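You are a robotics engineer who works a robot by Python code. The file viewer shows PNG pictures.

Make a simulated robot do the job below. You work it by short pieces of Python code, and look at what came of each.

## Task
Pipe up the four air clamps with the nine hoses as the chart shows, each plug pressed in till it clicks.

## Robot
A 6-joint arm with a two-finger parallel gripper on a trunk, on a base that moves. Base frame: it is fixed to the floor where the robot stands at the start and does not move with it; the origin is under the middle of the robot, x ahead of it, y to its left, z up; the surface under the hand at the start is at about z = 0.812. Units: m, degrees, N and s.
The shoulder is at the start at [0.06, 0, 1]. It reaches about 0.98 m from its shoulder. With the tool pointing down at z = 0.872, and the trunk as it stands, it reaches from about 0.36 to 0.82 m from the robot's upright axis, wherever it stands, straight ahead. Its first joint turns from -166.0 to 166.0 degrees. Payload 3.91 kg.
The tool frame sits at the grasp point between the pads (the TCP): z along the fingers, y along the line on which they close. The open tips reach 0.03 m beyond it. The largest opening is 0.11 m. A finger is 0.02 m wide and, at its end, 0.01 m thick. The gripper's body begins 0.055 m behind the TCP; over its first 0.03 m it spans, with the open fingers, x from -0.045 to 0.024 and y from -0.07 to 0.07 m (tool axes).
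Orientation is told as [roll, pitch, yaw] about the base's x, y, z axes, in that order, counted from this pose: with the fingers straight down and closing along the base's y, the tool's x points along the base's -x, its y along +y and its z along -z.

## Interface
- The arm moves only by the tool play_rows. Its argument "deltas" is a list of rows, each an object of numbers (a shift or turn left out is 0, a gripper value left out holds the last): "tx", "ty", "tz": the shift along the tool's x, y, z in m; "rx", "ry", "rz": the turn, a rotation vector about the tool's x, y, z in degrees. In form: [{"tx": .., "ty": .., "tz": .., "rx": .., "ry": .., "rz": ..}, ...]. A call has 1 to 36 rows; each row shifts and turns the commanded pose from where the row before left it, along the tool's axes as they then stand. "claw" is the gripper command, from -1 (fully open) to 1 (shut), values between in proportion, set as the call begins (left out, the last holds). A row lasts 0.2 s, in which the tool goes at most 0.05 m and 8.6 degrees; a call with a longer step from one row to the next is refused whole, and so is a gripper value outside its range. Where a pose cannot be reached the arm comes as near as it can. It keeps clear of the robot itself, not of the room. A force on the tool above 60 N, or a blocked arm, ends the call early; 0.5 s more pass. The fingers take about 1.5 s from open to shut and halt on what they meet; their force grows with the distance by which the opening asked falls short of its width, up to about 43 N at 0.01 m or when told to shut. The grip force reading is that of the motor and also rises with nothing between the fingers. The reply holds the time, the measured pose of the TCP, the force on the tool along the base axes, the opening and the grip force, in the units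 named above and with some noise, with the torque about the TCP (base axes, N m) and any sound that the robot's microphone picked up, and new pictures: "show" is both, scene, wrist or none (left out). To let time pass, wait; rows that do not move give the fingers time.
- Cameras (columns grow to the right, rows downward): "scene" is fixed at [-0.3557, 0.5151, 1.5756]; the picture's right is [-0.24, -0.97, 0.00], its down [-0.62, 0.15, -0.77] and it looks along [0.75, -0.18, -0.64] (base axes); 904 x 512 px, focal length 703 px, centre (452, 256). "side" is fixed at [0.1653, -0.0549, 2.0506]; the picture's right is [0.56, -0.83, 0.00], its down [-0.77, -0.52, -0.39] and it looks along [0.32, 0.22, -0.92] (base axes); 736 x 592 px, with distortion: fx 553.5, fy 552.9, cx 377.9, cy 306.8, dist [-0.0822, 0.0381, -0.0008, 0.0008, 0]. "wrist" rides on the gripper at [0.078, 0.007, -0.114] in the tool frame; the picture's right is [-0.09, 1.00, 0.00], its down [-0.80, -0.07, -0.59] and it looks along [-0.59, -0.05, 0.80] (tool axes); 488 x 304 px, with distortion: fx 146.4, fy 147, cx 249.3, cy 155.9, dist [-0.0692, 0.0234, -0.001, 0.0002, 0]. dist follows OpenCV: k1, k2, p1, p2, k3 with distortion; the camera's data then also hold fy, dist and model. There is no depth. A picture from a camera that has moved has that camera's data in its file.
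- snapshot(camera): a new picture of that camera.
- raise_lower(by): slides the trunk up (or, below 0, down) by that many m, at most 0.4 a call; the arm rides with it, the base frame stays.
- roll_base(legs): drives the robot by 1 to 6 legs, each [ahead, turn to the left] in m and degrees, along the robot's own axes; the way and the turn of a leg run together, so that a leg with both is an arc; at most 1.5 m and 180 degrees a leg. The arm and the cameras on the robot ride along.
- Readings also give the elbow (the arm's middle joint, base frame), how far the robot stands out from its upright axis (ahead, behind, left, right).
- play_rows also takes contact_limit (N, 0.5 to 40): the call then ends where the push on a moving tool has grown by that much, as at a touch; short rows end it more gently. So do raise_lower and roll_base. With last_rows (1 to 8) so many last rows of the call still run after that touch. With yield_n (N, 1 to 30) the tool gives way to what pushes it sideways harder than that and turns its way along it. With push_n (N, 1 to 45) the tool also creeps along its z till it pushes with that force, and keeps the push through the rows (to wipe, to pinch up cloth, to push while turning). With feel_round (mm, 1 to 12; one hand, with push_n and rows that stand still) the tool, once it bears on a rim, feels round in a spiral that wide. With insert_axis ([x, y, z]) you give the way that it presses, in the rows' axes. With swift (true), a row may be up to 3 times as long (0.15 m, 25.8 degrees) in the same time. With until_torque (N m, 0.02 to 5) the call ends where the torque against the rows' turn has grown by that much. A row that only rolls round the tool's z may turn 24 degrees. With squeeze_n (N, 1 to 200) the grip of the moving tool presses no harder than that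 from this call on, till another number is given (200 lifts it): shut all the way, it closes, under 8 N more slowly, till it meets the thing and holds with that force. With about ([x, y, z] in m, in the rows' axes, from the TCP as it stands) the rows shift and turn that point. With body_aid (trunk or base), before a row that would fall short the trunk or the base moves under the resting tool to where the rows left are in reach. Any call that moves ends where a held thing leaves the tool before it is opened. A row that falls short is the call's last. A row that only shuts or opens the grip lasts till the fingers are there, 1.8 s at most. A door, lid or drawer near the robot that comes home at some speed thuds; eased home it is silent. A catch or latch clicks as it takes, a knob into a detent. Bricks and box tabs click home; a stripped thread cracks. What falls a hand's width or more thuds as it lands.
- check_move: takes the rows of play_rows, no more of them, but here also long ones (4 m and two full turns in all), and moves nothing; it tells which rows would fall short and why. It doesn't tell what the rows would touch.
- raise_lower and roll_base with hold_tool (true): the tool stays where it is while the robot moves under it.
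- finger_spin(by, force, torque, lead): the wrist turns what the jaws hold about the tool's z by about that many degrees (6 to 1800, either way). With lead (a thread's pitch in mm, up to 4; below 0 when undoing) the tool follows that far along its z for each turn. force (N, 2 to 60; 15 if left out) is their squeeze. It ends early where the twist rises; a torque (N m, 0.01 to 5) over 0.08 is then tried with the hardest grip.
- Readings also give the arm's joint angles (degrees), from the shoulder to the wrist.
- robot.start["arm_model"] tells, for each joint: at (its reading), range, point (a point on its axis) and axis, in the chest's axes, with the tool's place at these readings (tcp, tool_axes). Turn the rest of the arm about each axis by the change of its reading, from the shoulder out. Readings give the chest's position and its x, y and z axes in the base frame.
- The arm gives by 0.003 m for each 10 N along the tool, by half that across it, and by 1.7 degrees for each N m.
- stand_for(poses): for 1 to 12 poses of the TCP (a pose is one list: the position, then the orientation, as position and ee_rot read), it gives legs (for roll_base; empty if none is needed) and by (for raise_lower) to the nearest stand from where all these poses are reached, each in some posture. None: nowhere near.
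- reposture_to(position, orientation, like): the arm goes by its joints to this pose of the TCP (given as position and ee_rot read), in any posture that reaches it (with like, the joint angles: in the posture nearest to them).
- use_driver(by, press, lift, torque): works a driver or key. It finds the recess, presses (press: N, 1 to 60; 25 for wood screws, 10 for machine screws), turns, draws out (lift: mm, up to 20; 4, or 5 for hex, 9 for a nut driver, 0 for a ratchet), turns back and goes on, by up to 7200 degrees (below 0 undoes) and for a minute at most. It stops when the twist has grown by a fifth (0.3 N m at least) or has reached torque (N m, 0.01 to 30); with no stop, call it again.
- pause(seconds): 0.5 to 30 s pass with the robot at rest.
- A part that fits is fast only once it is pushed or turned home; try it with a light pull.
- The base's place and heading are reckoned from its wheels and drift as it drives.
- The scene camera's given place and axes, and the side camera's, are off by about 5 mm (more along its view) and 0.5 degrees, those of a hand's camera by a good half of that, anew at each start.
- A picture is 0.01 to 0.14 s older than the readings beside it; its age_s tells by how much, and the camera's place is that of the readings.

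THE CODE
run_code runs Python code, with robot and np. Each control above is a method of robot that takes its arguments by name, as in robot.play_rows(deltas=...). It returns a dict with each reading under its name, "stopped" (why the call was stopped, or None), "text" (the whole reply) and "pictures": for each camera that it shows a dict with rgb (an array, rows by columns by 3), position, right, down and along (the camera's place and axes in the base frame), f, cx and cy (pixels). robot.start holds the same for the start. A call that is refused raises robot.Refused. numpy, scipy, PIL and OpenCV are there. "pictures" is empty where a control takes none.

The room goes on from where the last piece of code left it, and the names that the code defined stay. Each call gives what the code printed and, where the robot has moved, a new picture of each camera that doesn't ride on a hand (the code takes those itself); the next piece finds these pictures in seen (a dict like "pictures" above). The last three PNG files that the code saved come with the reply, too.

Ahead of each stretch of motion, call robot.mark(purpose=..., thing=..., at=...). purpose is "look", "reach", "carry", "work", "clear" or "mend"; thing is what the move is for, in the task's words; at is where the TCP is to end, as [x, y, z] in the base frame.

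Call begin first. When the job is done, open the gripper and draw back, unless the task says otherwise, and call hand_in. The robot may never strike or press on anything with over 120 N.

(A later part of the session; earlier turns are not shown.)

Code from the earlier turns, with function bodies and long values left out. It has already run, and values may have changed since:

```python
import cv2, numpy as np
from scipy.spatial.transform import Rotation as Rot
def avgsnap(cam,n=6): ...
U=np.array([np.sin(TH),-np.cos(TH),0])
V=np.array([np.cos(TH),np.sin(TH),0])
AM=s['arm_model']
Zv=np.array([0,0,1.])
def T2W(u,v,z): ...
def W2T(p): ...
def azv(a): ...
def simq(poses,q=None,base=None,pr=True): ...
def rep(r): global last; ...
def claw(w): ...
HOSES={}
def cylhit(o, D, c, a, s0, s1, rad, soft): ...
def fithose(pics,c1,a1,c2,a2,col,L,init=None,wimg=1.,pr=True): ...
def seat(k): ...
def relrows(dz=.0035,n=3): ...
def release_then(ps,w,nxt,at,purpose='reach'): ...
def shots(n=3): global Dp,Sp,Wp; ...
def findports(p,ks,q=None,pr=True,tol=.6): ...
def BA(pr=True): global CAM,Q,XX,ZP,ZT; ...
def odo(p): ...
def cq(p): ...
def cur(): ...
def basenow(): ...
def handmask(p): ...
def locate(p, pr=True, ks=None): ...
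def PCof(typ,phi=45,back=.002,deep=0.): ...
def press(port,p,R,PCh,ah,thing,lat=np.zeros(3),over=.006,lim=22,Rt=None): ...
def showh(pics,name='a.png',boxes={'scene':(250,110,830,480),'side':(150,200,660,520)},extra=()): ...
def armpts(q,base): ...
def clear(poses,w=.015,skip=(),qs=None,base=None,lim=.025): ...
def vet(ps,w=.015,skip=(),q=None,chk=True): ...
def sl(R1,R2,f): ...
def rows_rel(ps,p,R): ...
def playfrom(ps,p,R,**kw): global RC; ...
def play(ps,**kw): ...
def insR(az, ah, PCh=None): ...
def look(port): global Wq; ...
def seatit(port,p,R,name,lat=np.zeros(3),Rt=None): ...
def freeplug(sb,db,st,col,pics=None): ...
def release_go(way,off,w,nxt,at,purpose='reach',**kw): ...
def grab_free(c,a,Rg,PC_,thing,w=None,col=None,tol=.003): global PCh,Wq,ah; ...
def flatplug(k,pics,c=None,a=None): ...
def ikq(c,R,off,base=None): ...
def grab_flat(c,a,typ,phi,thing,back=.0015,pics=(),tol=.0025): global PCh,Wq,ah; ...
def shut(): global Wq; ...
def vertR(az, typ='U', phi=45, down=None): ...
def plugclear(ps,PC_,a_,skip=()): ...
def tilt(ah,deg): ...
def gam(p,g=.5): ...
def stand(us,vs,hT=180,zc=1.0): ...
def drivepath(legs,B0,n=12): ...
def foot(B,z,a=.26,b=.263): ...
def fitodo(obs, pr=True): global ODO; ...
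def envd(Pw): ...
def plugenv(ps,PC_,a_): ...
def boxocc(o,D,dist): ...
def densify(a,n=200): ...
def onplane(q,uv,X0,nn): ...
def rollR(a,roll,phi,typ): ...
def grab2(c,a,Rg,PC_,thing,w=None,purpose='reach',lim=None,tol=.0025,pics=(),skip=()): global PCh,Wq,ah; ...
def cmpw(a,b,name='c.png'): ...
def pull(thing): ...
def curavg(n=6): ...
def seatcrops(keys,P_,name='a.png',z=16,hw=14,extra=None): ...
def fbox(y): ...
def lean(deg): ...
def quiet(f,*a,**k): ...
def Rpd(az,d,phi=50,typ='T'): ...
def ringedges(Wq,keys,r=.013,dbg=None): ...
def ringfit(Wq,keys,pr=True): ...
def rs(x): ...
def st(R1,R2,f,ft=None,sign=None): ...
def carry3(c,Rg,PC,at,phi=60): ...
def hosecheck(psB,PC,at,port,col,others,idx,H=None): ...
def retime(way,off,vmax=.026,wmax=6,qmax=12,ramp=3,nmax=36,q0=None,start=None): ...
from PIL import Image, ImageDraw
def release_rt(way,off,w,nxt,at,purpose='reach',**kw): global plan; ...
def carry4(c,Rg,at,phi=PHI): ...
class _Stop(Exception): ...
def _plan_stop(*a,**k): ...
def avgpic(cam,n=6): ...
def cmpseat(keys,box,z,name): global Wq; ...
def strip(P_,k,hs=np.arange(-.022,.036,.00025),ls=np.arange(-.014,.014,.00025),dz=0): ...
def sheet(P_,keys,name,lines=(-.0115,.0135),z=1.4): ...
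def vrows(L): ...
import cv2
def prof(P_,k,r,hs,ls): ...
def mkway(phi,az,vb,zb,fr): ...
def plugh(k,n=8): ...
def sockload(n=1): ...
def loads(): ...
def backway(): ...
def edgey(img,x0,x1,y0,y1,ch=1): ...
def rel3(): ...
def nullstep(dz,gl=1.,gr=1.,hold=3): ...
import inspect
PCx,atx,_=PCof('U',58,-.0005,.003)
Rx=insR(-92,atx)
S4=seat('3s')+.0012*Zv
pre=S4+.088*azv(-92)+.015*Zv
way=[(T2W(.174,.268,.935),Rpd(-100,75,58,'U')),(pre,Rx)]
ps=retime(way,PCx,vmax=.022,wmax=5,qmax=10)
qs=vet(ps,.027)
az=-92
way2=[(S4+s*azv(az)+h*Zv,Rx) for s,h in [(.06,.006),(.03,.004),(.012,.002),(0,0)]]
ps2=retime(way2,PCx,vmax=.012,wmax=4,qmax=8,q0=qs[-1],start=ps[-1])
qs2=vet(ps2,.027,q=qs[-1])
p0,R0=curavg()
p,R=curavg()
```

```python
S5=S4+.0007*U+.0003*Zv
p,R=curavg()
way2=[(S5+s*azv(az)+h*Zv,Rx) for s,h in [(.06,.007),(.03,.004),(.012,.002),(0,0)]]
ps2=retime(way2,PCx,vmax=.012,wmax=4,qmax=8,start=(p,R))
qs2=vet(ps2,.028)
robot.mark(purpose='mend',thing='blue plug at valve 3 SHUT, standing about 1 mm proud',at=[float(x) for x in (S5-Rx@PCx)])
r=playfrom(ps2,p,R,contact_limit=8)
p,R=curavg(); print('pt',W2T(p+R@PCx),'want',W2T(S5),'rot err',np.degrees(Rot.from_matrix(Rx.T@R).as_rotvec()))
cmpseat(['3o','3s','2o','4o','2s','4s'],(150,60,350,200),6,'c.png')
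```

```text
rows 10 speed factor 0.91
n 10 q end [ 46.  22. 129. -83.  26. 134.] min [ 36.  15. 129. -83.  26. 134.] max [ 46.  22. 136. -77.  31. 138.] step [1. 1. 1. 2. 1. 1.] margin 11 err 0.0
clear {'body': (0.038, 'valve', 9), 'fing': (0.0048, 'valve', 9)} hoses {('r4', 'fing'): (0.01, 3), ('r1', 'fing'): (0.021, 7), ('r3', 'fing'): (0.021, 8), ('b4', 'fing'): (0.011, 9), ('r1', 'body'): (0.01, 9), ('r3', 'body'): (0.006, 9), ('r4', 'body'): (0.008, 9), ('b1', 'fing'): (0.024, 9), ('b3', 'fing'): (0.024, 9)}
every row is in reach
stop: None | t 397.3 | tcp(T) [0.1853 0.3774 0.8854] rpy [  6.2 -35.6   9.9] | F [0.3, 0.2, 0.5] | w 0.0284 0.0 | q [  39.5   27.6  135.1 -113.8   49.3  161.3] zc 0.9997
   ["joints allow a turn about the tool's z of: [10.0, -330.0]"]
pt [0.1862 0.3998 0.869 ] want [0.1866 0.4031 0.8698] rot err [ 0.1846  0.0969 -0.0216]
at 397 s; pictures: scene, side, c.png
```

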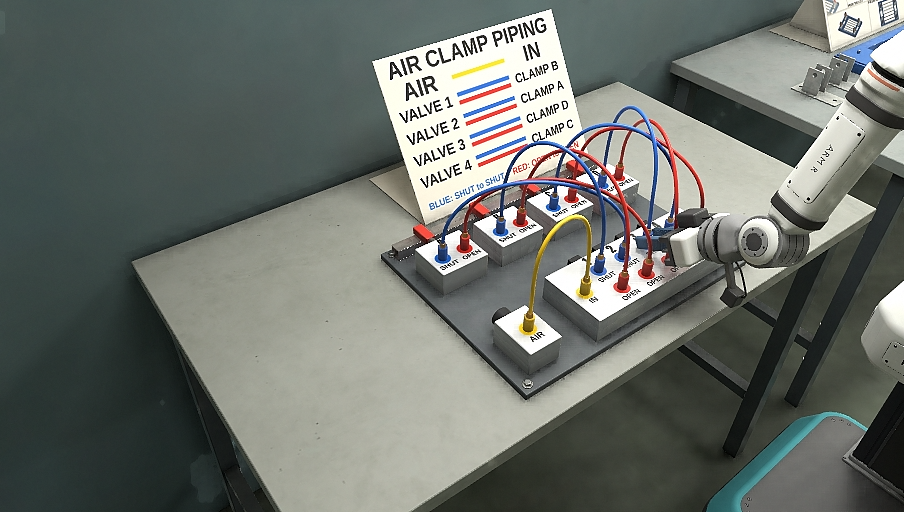

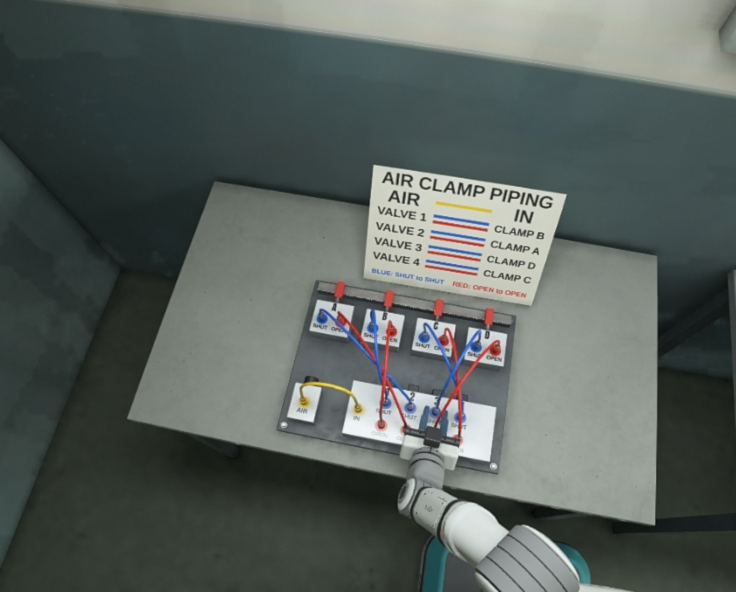

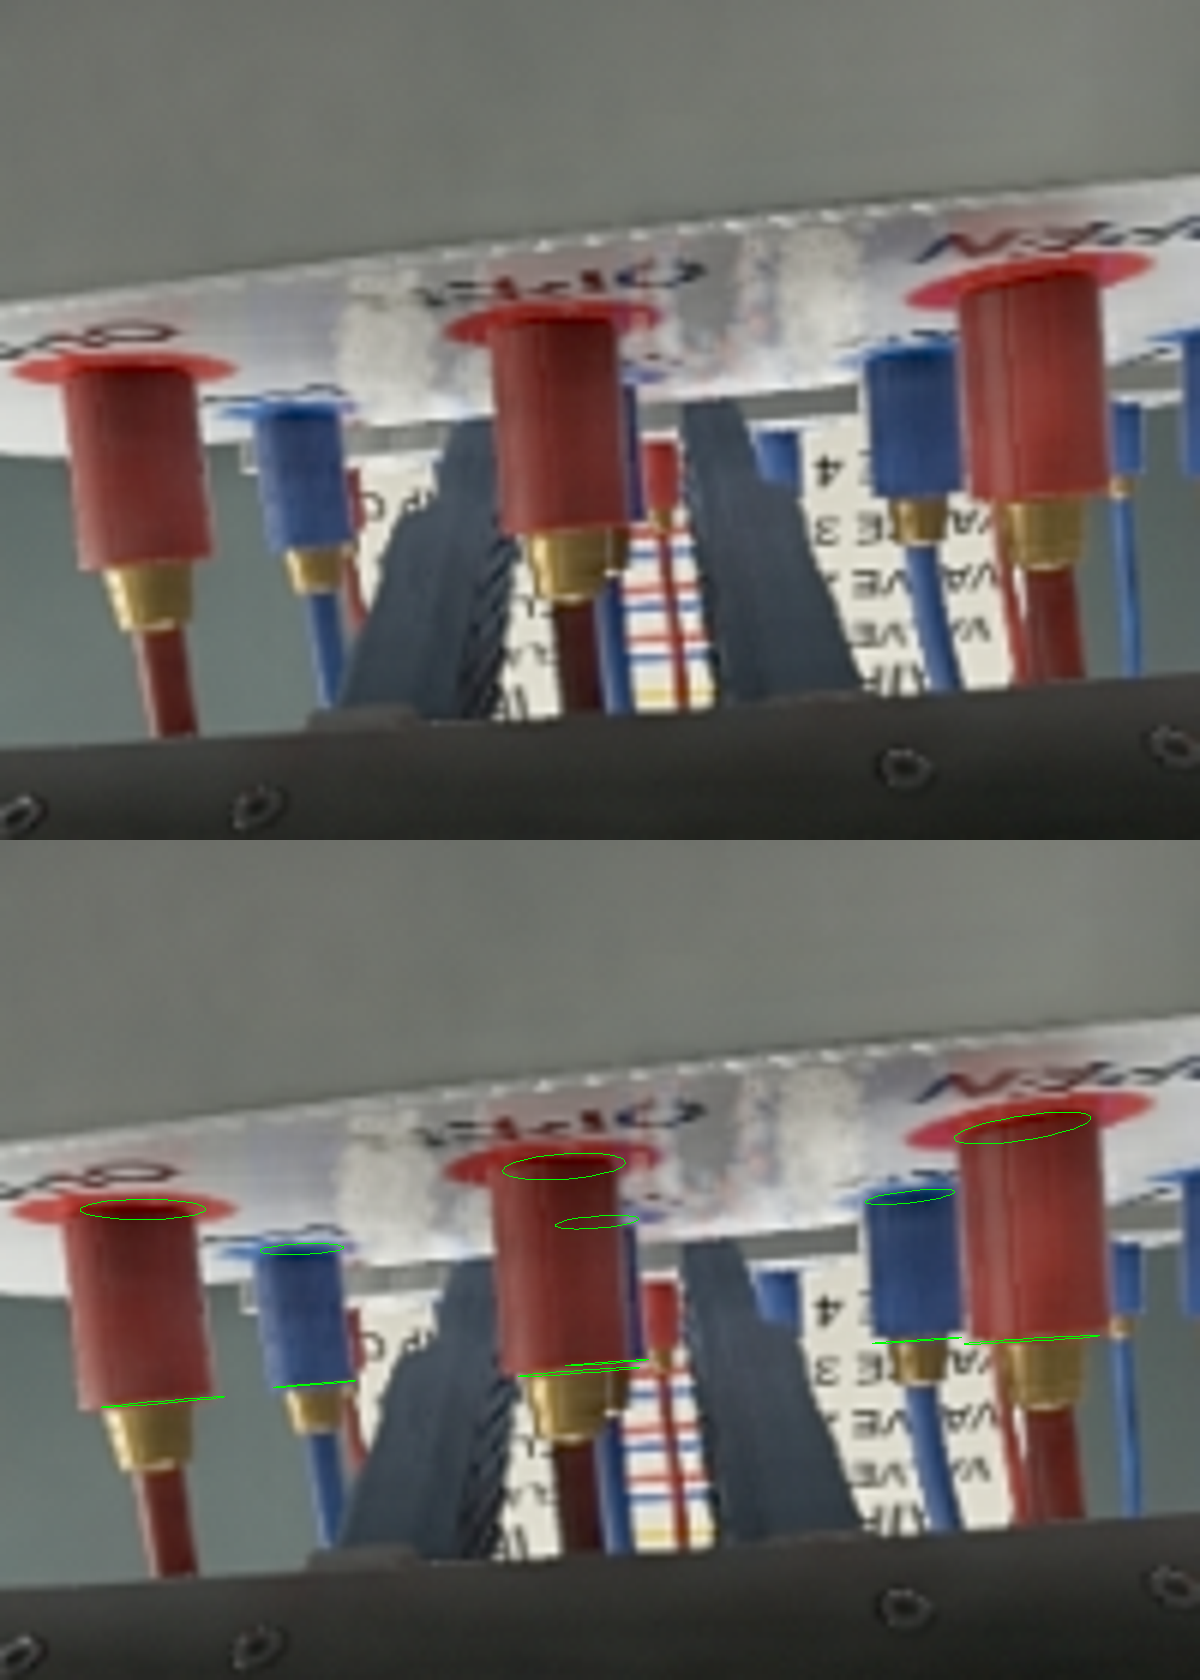

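```python
src=inspect.getsource(simq); print(src)
p,R=curavg()
d=S5-(p+R@PCx); print('d(T)',d@U,d@V,d[2])
dt=R.T@d
robot.mark(purpose='mend',thing='blue plug at valve 3 SHUT: grip it and press it home',at=[float(x) for x in (S5-Rx@PCx)])
r=rep(robot.play_rows(deltas=[dict(tx=float(dt[0]),ty=float(dt[1]),tz=float(dt[2]))]))
p,R=curavg(); print('pt',W2T(p+R@PCx),'want',W2T(S5))
r=rep(robot.play_rows(deltas=[{},{},{}],claw=1))
p,R=curavg(); print('pt',W2T(p+R@PCx),'want',W2T(S5))
cmpseat(['3o','3s','2o','4o','2s','4s'],(150,60,350,200),6,'c.png')
```

```text
d(T) 0.0004442478560426043 0.003325073192397601 0.0007850837539450373
stop: None | t 397.9 | tcp(T) [0.1866 0.3816 0.8871] rpy [  6.3 -35.6   9.7] | F [0.9, -0.2, 0.9] | w 0.0284 0.1 | q [  39.9   27.6  134.8 -114.    49.1  161. ] zc 0.9997
   ["joints allow a turn about the tool's z of: [10.0, -330.0]"]
pt [0.1875 0.404  0.8707] want [0.1866 0.4031 0.8698]
stop: None | t 399.0 | tcp(T) [0.1853 0.3817 0.8869] rpy [  6.3 -35.6  10.3] | F [0.9, 0.0, 0.4] | w 0.0144 43.6 | q [  40.1   27.6  135.  -114.9   49.   161.3] zc 0.9997
   ['mean force: [0.14, 0.07, -0.13]', "joints allow a turn about the tool's z of: [10.0, -330.0]"]
pt [0.186  0.4041 0.8705] want [0.1866 0.4031 0.8698]
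at 399 s; pictures: scene, side, c.png
```

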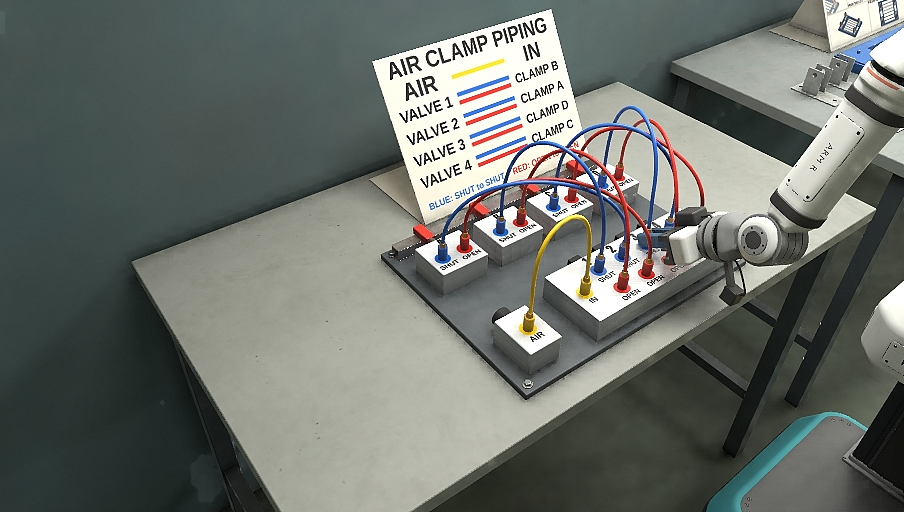

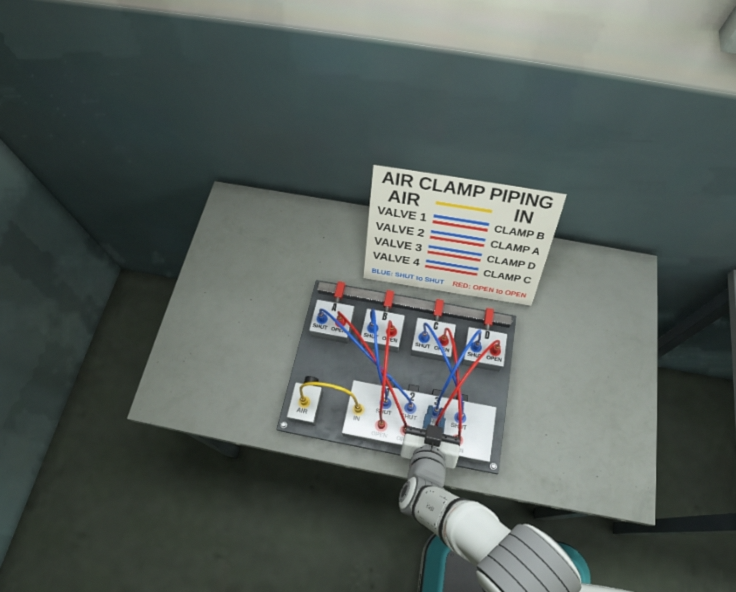

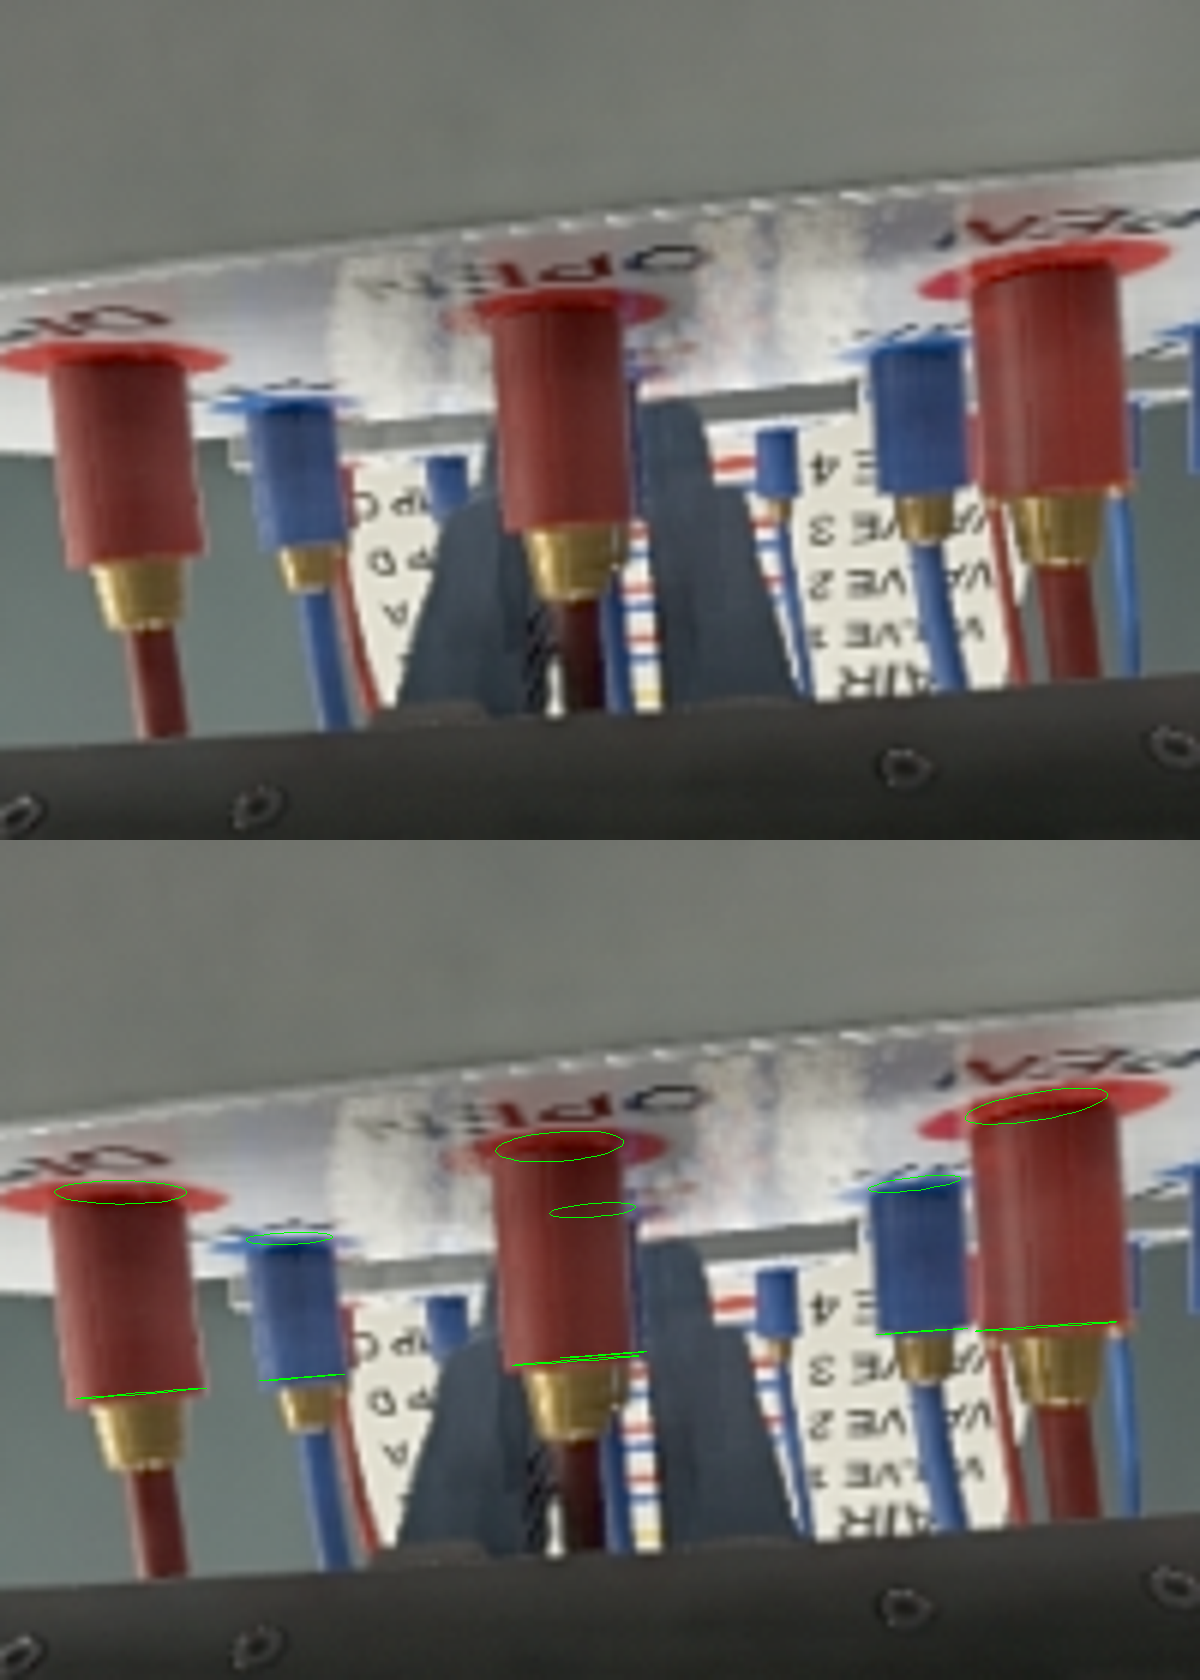

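```python
R0=np.array(AM['tool_axes'],float).T
p,R=curavg(12); pA=p+R@PCx; up=R.T@Zv
robot.mark(purpose='mend',thing='press the blue plug home in valve 3 SHUT',at=[float(x) for x in p-.001*Zv])
r=rep(robot.play_rows(deltas=vrows((-.001,-.0012,-.0012,-.0012,-.001,-.0008,0,0,0)),contact_limit=22))
p,R=curavg(12); print('pt',W2T(p+R@PCx),'dz mm',((p+R@PCx)-pA)[2]*1e3, r['torque'])
cmpseat(['3o','3s','2o','4o','2s','4s'],(150,60,350,200),6,'c.png')
```

```text
stop: None | t 401.0 | tcp(T) [0.1856 0.3815 0.8831] rpy [  0.  -58.7  21. ] | F [-0.3, -2.5, 12.9] | w 0.0144 42.7 | q [  39.8   28.2  135.  -115.2   50.1  162.2] zc 0.9998
   ['mean force: [-0.25, -2.66, 13.37]', "joints allow a turn about the tool's z of: [10.0, -330.0]"]
pt [0.1863 0.4041 0.867 ] dz mm -3.4957157237071046 [-0.02, -0.31, -0.05]
at 401 s; pictures: scene, side, c.png
```

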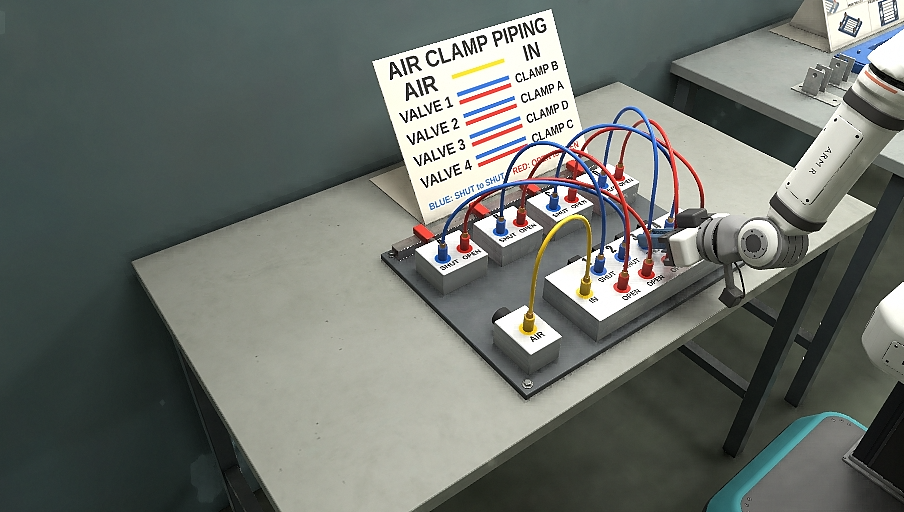

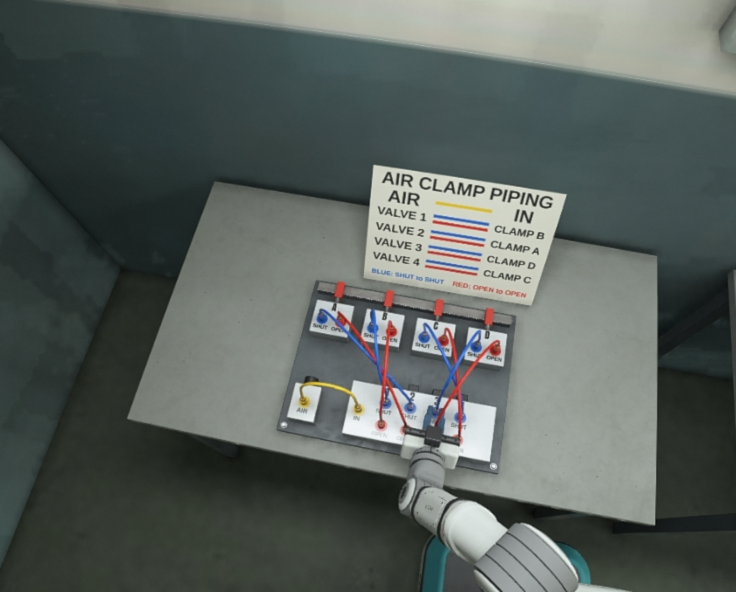

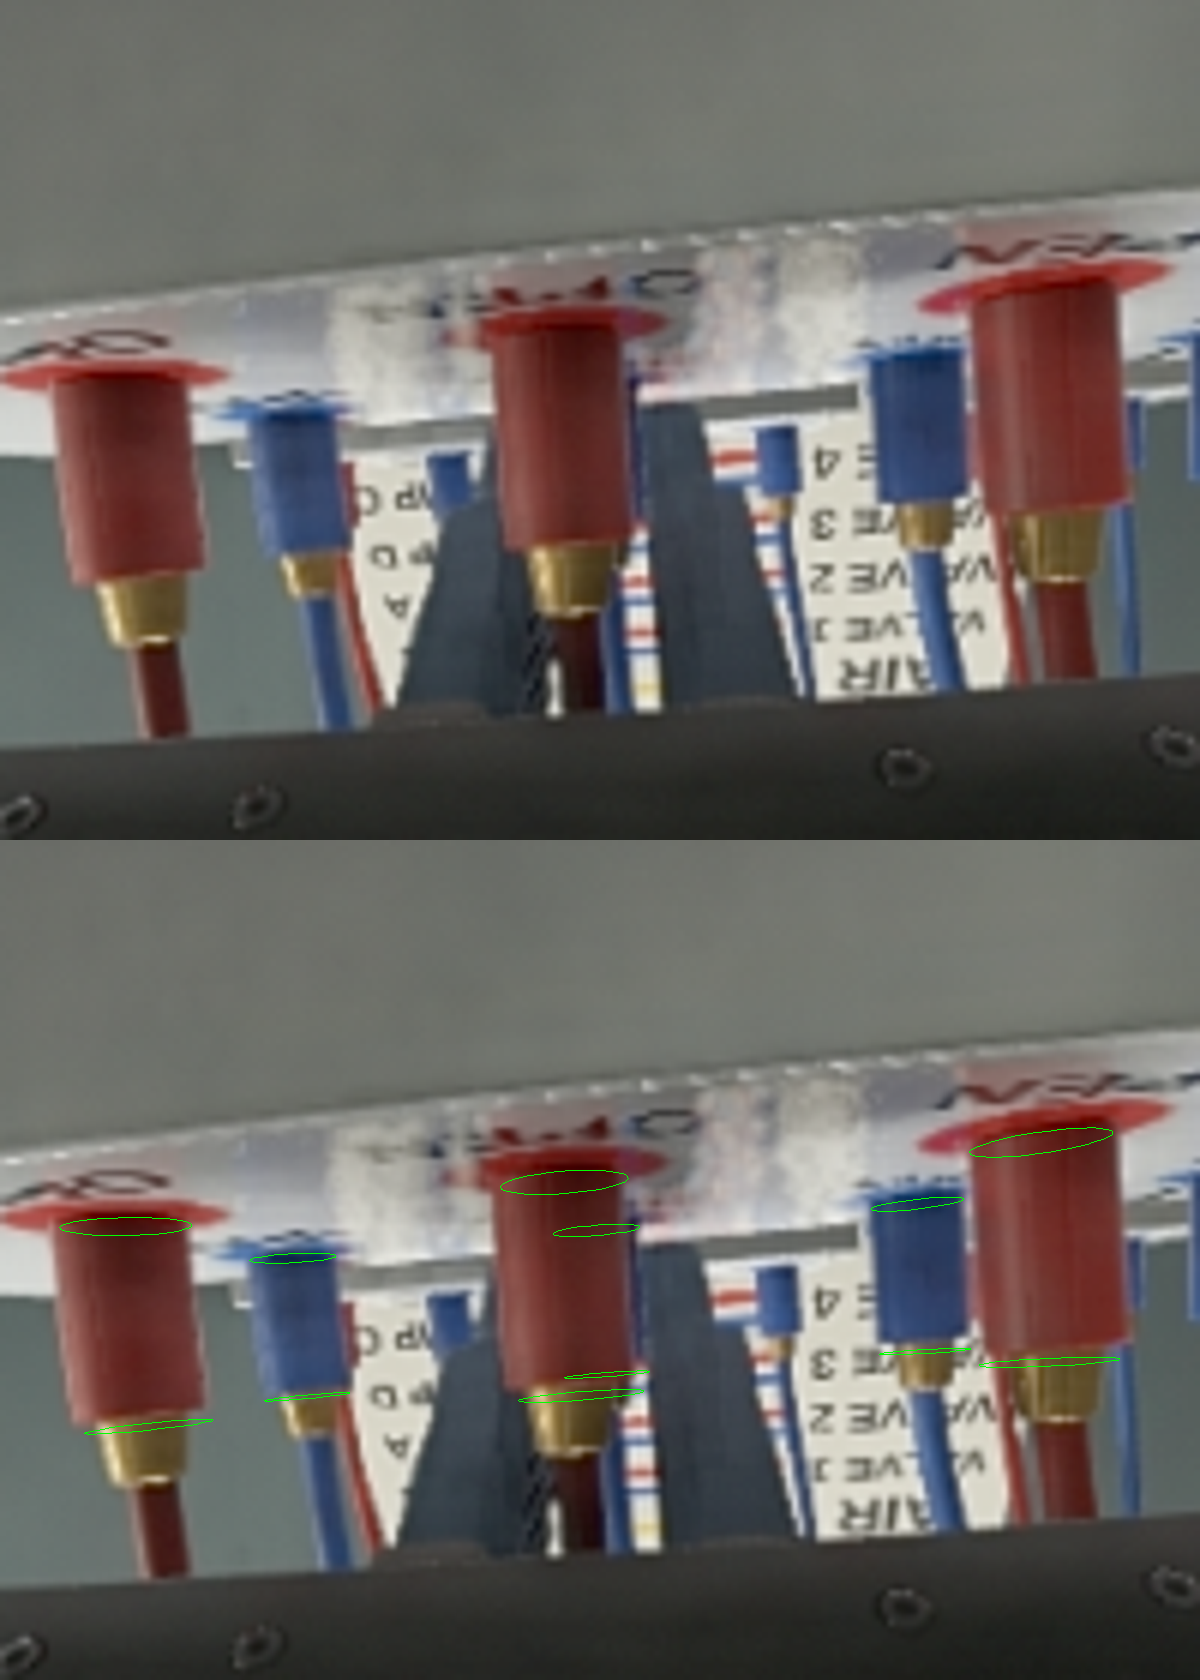

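```python
r=rep(robot.play_rows(deltas=vrows((-.001,-.001,0,0,0)),contact_limit=15))
p,R=curavg(12); print('pt',W2T(p+R@PCx),'dz mm',((p+R@PCx)-pA)[2]*1e3, r['torque'])
print(r['text'])
```

```text
stop: None | t 402.2 | tcp(T) [0.1851 0.3801 0.885 ] rpy [ -0.1 -59.1  21. ] | F [-3.1, -2.3, 18.6] | w 0.0144 43.0 | q [  39.7   28.5  135.  -115.4   50.6  162.6] zc 0.9998
   ['mean force: [-2.16, -2.81, 18.94]', "joints allow a turn about the tool's z of: [10.0, -330.0]"]
pt [0.1859 0.4029 0.869 ] dz mm -1.4647625582212553 [0.04, -0.41, -0.02]
clock: 402.2
position: [0.4225, -0.0287, 0.885]
ee_rot: [0.1, -59.1, 18.9]
contact_force: [-3.1, -2.3, 18.6]
mean force: [-2.16, -2.81, 18.94]
torque: [0.04, -0.41, -0.02]
grip_width: 0.0144
grasp_force: 43.0
joint angles: [39.7, 28.5, 0.0, 135.0, -115.4, 50.6, 162.6]
elbow: [0.2162, -0.2233, 1.3338]
joints allow a turn about the tool's z of: [10.0, -330.0]
trunk travel left (down, up): [-0.425, 0.185]
robot x, y, heading: [0.1746, -0.4929, 113.4]
stands out: [0.392, 0.26, 0.263, 0.44]
chest position: [0.1765, -0.4928, 0.9998]
chest axes: [[-0.3954, 0.9185, 0.0008], [-0.9185, -0.3954, -0.0012], [-0.0008, -0.0012, 1.0]]
at 402 s; pictures: scene, side
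```

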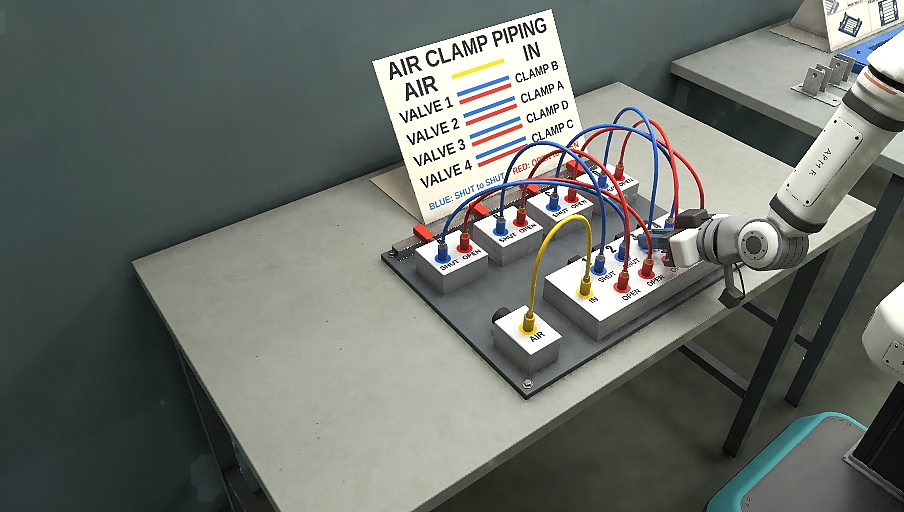

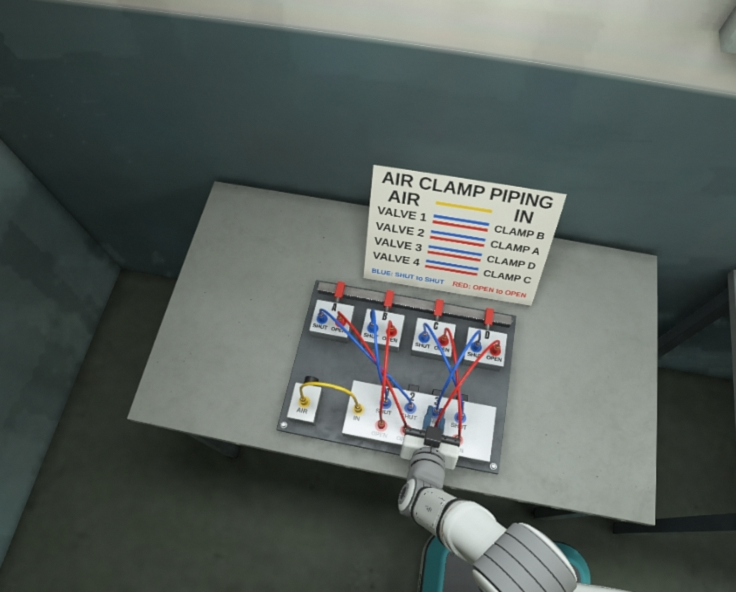

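```python
robot.mark(purpose='work',thing='light pull on the blue plug in valve 3 SHUT',at=[float(x) for x in cur()[0]+.001*Zv])
r=rep(robot.play_rows(deltas=vrows((.002,.0025,.002,.0012,.0006,0,0,0))))
p,R=curavg(12); print('pt',W2T(p+R@PCx),'dz mm',((p+R@PCx)-pA)[2]*1e3, r['torque'])
cmpseat(['3o','3s','2o','4o','2s','4s'],(150,60,350,200),6,'c.png')
```

```text
stop: None | t 403.9 | tcp(T) [0.1859 0.3812 0.885 ] rpy [ -0.3 -57.8  21.1] | F [-1.9, -0.8, 0.0] | w 0.0144 43.1 | q [  40.1   27.7  134.9 -114.5   48.9  161.1] zc 1.0008
   ['mean force: [-2.94, -1.28, -0.23]', "joints allow a turn about the tool's z of: [10.0, -330.0]"]
pt [0.1867 0.4035 0.8685] dz mm -1.957129158207671 [-0.01, 0.1, -0.02]
at 404 s; pictures: scene, side, c.png
```

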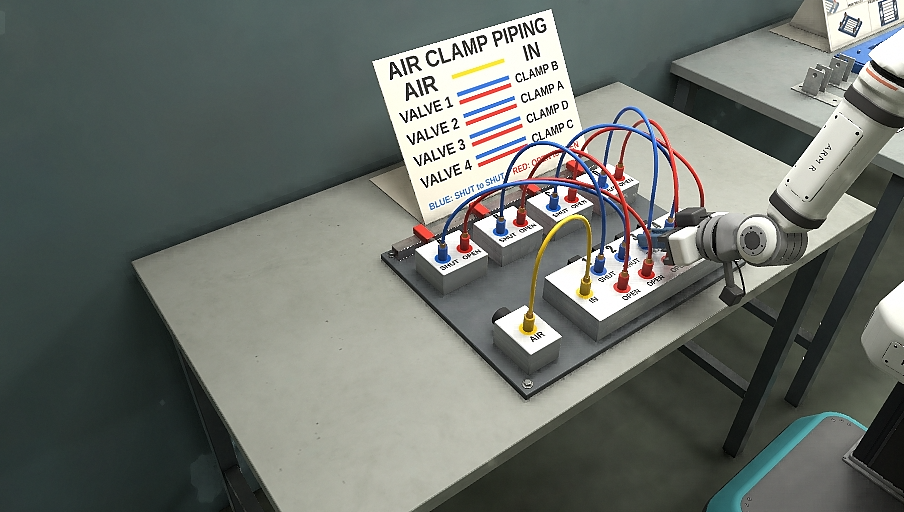

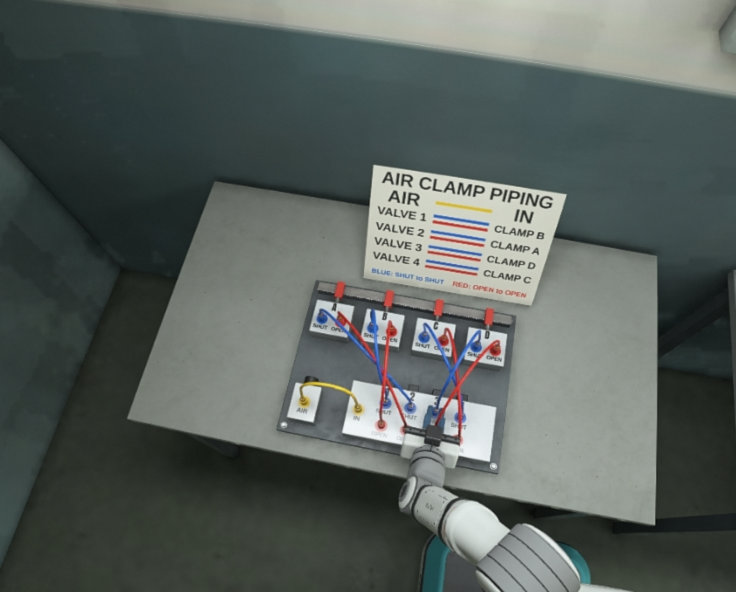

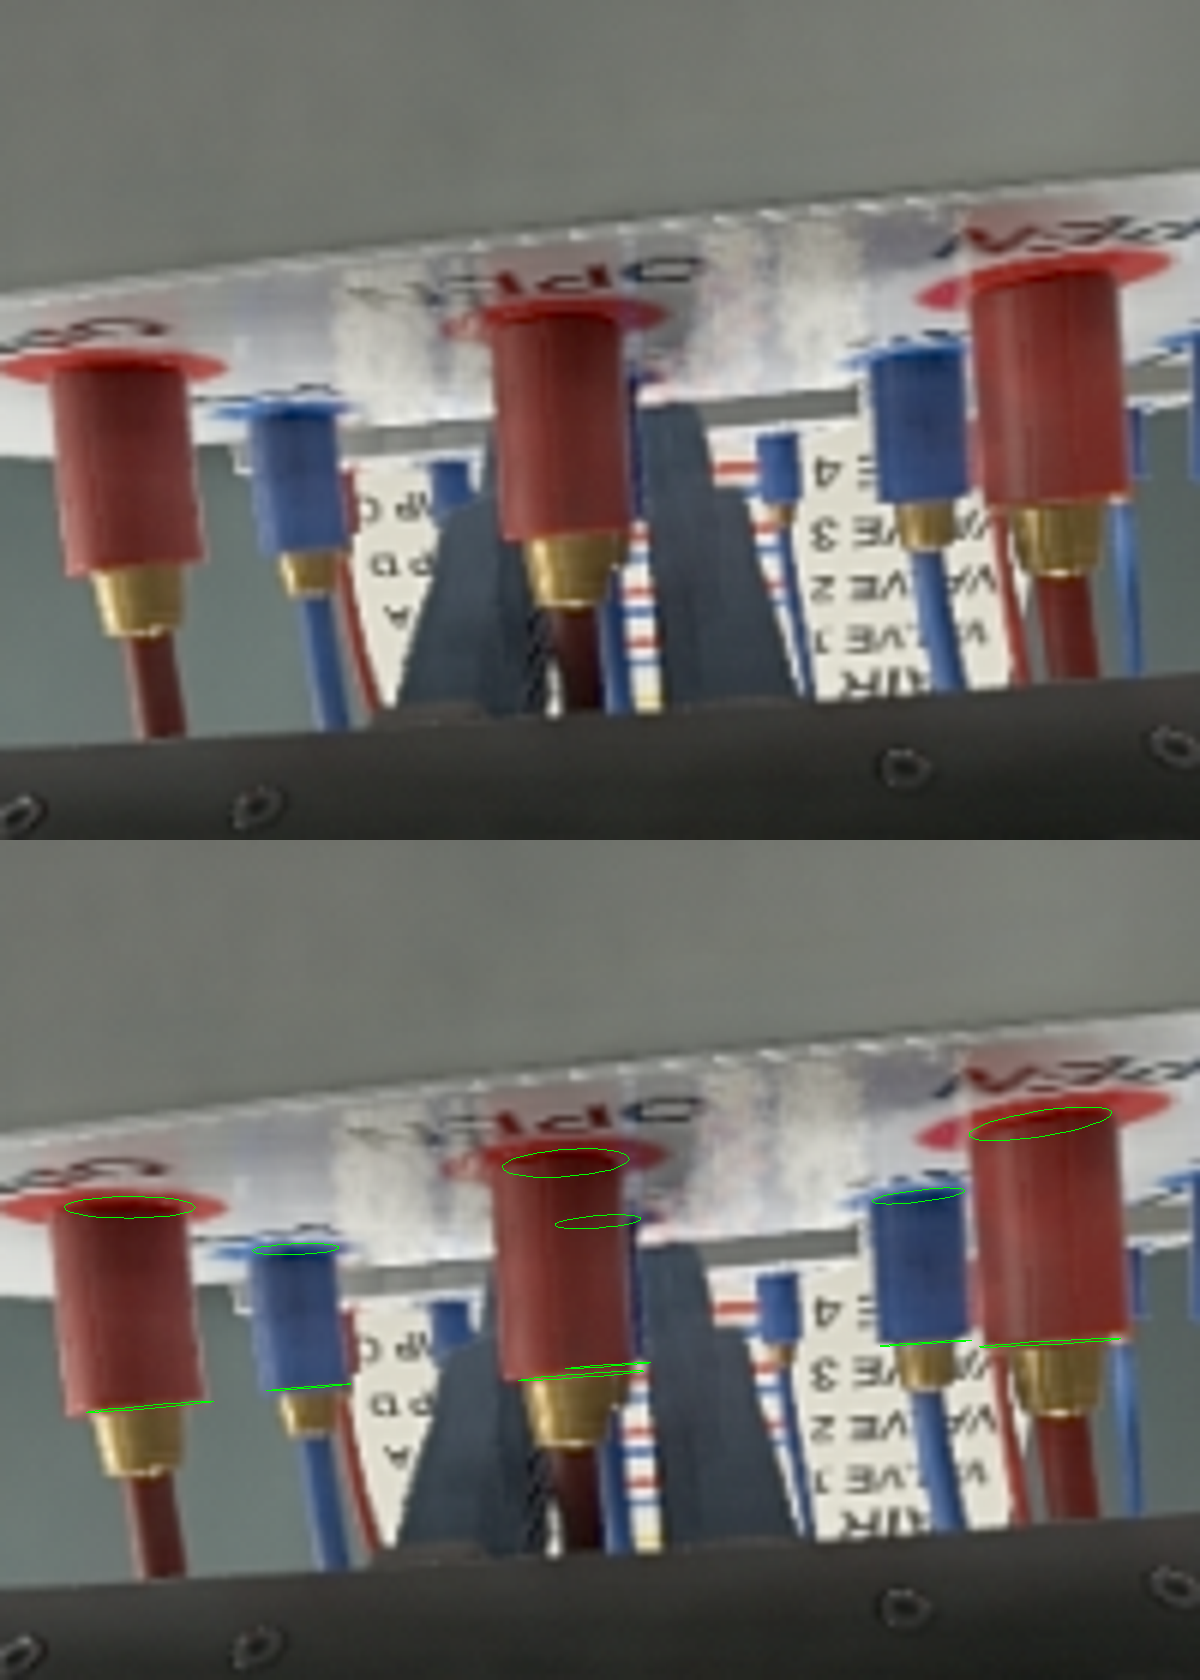

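```python
imA=avgsnap('wrist',8)['rgb'].astype(np.float32)
r=rep(robot.play_rows(deltas=vrows((.001,.001,0,0,0))))
imB=avgsnap('wrist',8)['rgb'].astype(np.float32)
def shift(a,b,box):
    x0,y0,x1,y1=box
    A=cv2.cvtColor(a,cv2.COLOR_RGB2GRAY); B=cv2.cvtColor(b,cv2.COLOR_RGB2GRAY)
    M=np.zeros(A.shape,np.uint8); M[y0:y1,x0:x1]=1
    W=np.eye(2,3,dtype=np.float32)
    _,W=cv2.findTransformECC(A,B,W,cv2.MOTION_TRANSLATION,(3,100,1e-6),M,1)
    return np.round(W[:,2],2)
print('4s',shift(imA,imB,(188,122,212,162)),'2s',shift(imA,imB,(292,114,311,154)))
```

```text
stop: None | t 405.0 | tcp(T) [0.1859 0.3812 0.8858] rpy [ -0.2 -57.5  21.2] | F [-2.1, 0.7, -4.9] | w 0.0144 43.1 | q [  40.2   27.5  135.  -114.6   48.5  161. ] zc 1.0008
   ['mean force: [-2.44, 0.78, -4.83]', "joints allow a turn about the tool's z of: [10.0, -330.0]"]
4s [-0.11  0.22] 2s [0.02 0.11]
at 405 s; pictures: scene, side
```

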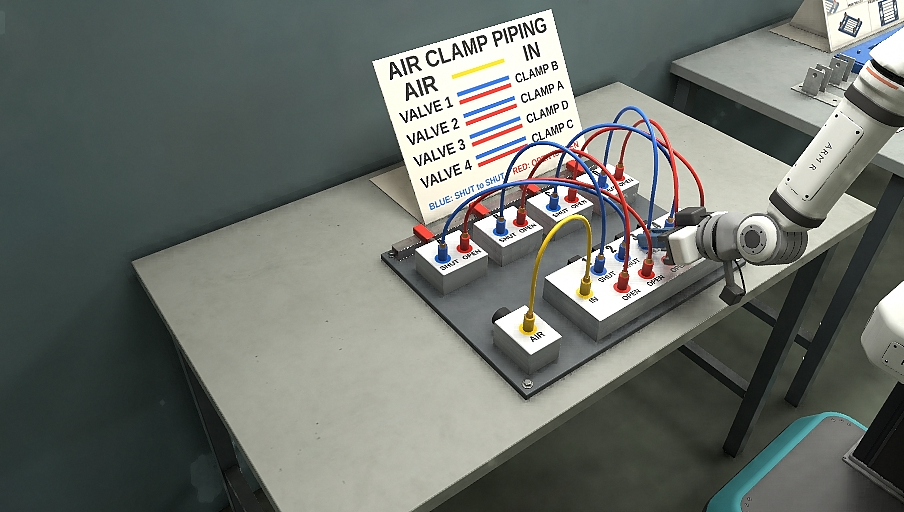

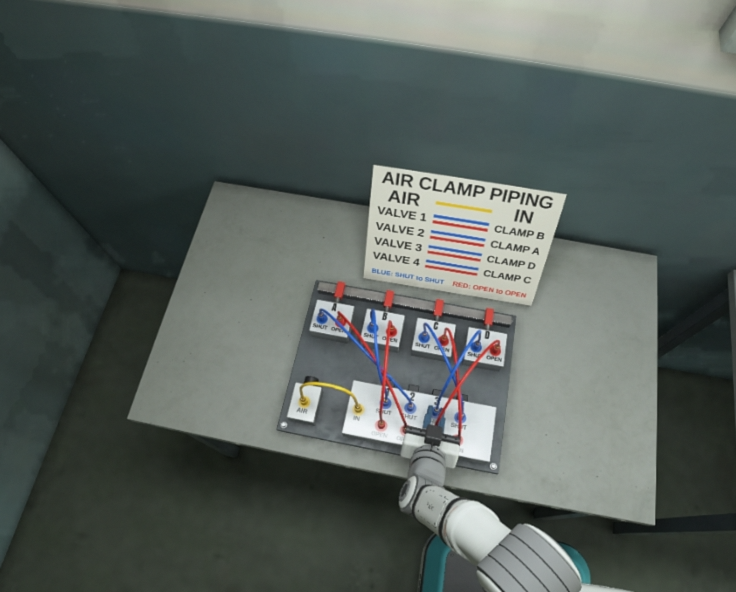

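```python
endp=T2W(.168,.232,.975)
robot.mark(purpose='clear',thing='let go of the blue plug at valve 3 SHUT and draw back',at=[float(x) for x in endp-Rpd(-100,66,58,'U')@PCx])
r=rep(robot.play_rows(deltas=vrows((-.0017,0,0)),claw=claw(.028)))
p,R=curavg(); pt=p+R@PCx; print(W2T(pt))
way3=[(pt+s*azv(az)+h*Zv,Rx) for s,h in [(.012,.002),(.03,.005),(.06,.009),(.085,.018)]]+[(T2W(.175,.268,.935),Rpd(-98,76,58,'U')),(endp,Rpd(-100,66,58,'U'))]
ps3=retime(way3,PCx,vmax=.02,wmax=5,qmax=9,start=(p,R))
qs3=vet(ps3,.028)
for (a,b) in ps3: print(W2T(a+b@PCx))
```

```text
stop: None | t 405.7 | tcp(T) [0.1863 0.383  0.8866] rpy [  0.3 -58.2  20.8] | F [0.3, 0.3, -0.2] | w 0.0285 0.0 | q [  40.2   27.7  135.  -115.2   49.2  161.6] zc 1.0009
   ['mean force: [0.73, -0.42, -0.04]', "joints allow a turn about the tool's z of: [10.0, -330.0]"]
[0.187  0.4055 0.8702]
rows 15 speed factor 0.94
n 15 q end [ 23.   2. 132. -46.  49. 112.] min [  23.    2.  132. -114.   46.  112.] max [ 39.  27. 142. -46.  52. 162.] step [3. 3. 2. 7. 2. 6.] margin 5 err 0.0
clear {'body': (0.0394, 'valve', 0), 'fing': (0.0062, 'valve', 0)} hoses {('r1', 'body'): (0.014, 0), ('r3', 'body'): (0.009, 0), ('r4', 'body'): (0.012, 0), ('r1', 'fing'): (0.021, 1), ('r3', 'fing'): (0.021, 0), ('b4', 'fing'): (0.011, 0), ('r4', 'fing'): (0.01, 1)}
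every row is in reach
[0.1868 0.3993 0.8713]
[0.1863 0.387  0.8733]
[0.1857 0.3686 0.8761]
[0.1851 0.3501 0.8788]
[0.1844 0.3322 0.884 ]
[0.1833 0.3164 0.892 ]
[0.1814 0.3054 0.9017]
[0.1796 0.2949 0.9111]
[0.1778 0.2844 0.9204]
[0.176  0.274  0.9297]
[0.1741 0.2636 0.9399]
[0.1721 0.2533 0.9514]
[0.1701 0.2427 0.9631]
[0.1687 0.2356 0.971 ]
[0.168 0.232 0.975]
at 406 s; pictures: scene, side
```

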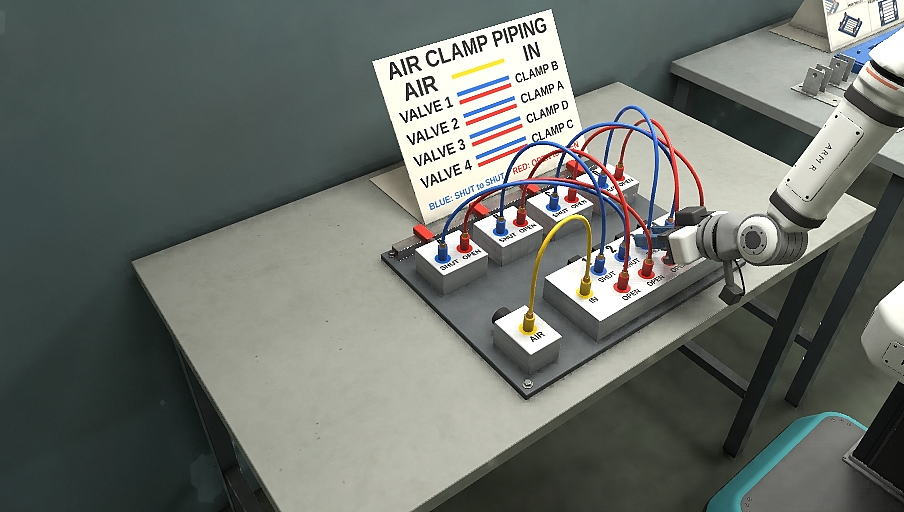

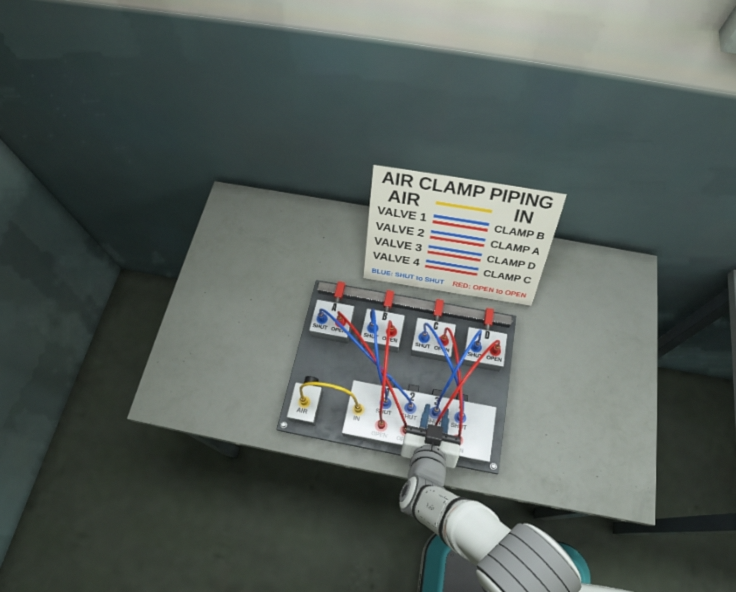

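```python
r=playfrom(ps3,p,R)
Sq=cq(avgsnap('scene',16))
for k in ['1s','2s','3s','4s','1o','2o','3o','4o']: print(k, plugh(k,12))
allk=['1s','2s','3s','4s','1o','2o','3o','4o','IN','As','Bs','Cs','Ds','Ao','Bo','Co','Do','AIR']
sheet(Sq,allk,'sh.png',z=1.8)
Image.fromarray(Sq['rgb'].astype(np.uint8)).crop((350,0,800,420)).resize((1350,1260),Image.BICUBIC).save('sc.png')
Dq=avgsnap('side',12)
Image.fromarray(Dq['rgb'].astype(np.uint8)).crop((260,150,590,490)).resize((1320,1360),Image.BICUBIC).save('sd.png')
```

```text
stop: None | t 409.2 | tcp(T) [0.1641 0.2169 0.9983] rpy [ -0.4 -34.   13.1] | F [0.2, 0.2, 0.3] | w 0.0285 0.0 | q [ 22.7   2.3 131.5 -46.   49.8 111.2] zc 1.0008
   ["joints allow a turn about the tool's z of: [60.0, -280.0]"]
1s (np.float64(13.9), np.float64(14.3))
2s (np.float64(13.8), np.float64(12.2))
3s (np.float64(15.6), np.float64(10.0))
4s (np.float64(13.3), np.float64(13.7))
1o (np.float64(14.7), np.float64(10.0))
2o (np.float64(12.7), np.float64(10.0))
3o (np.float64(13.3), np.float64(10.0))
4o (np.float64(13.3), np.float64(10.0))
at 409 s; pictures: scene, side, sh.png, sc.png, sd.png
```

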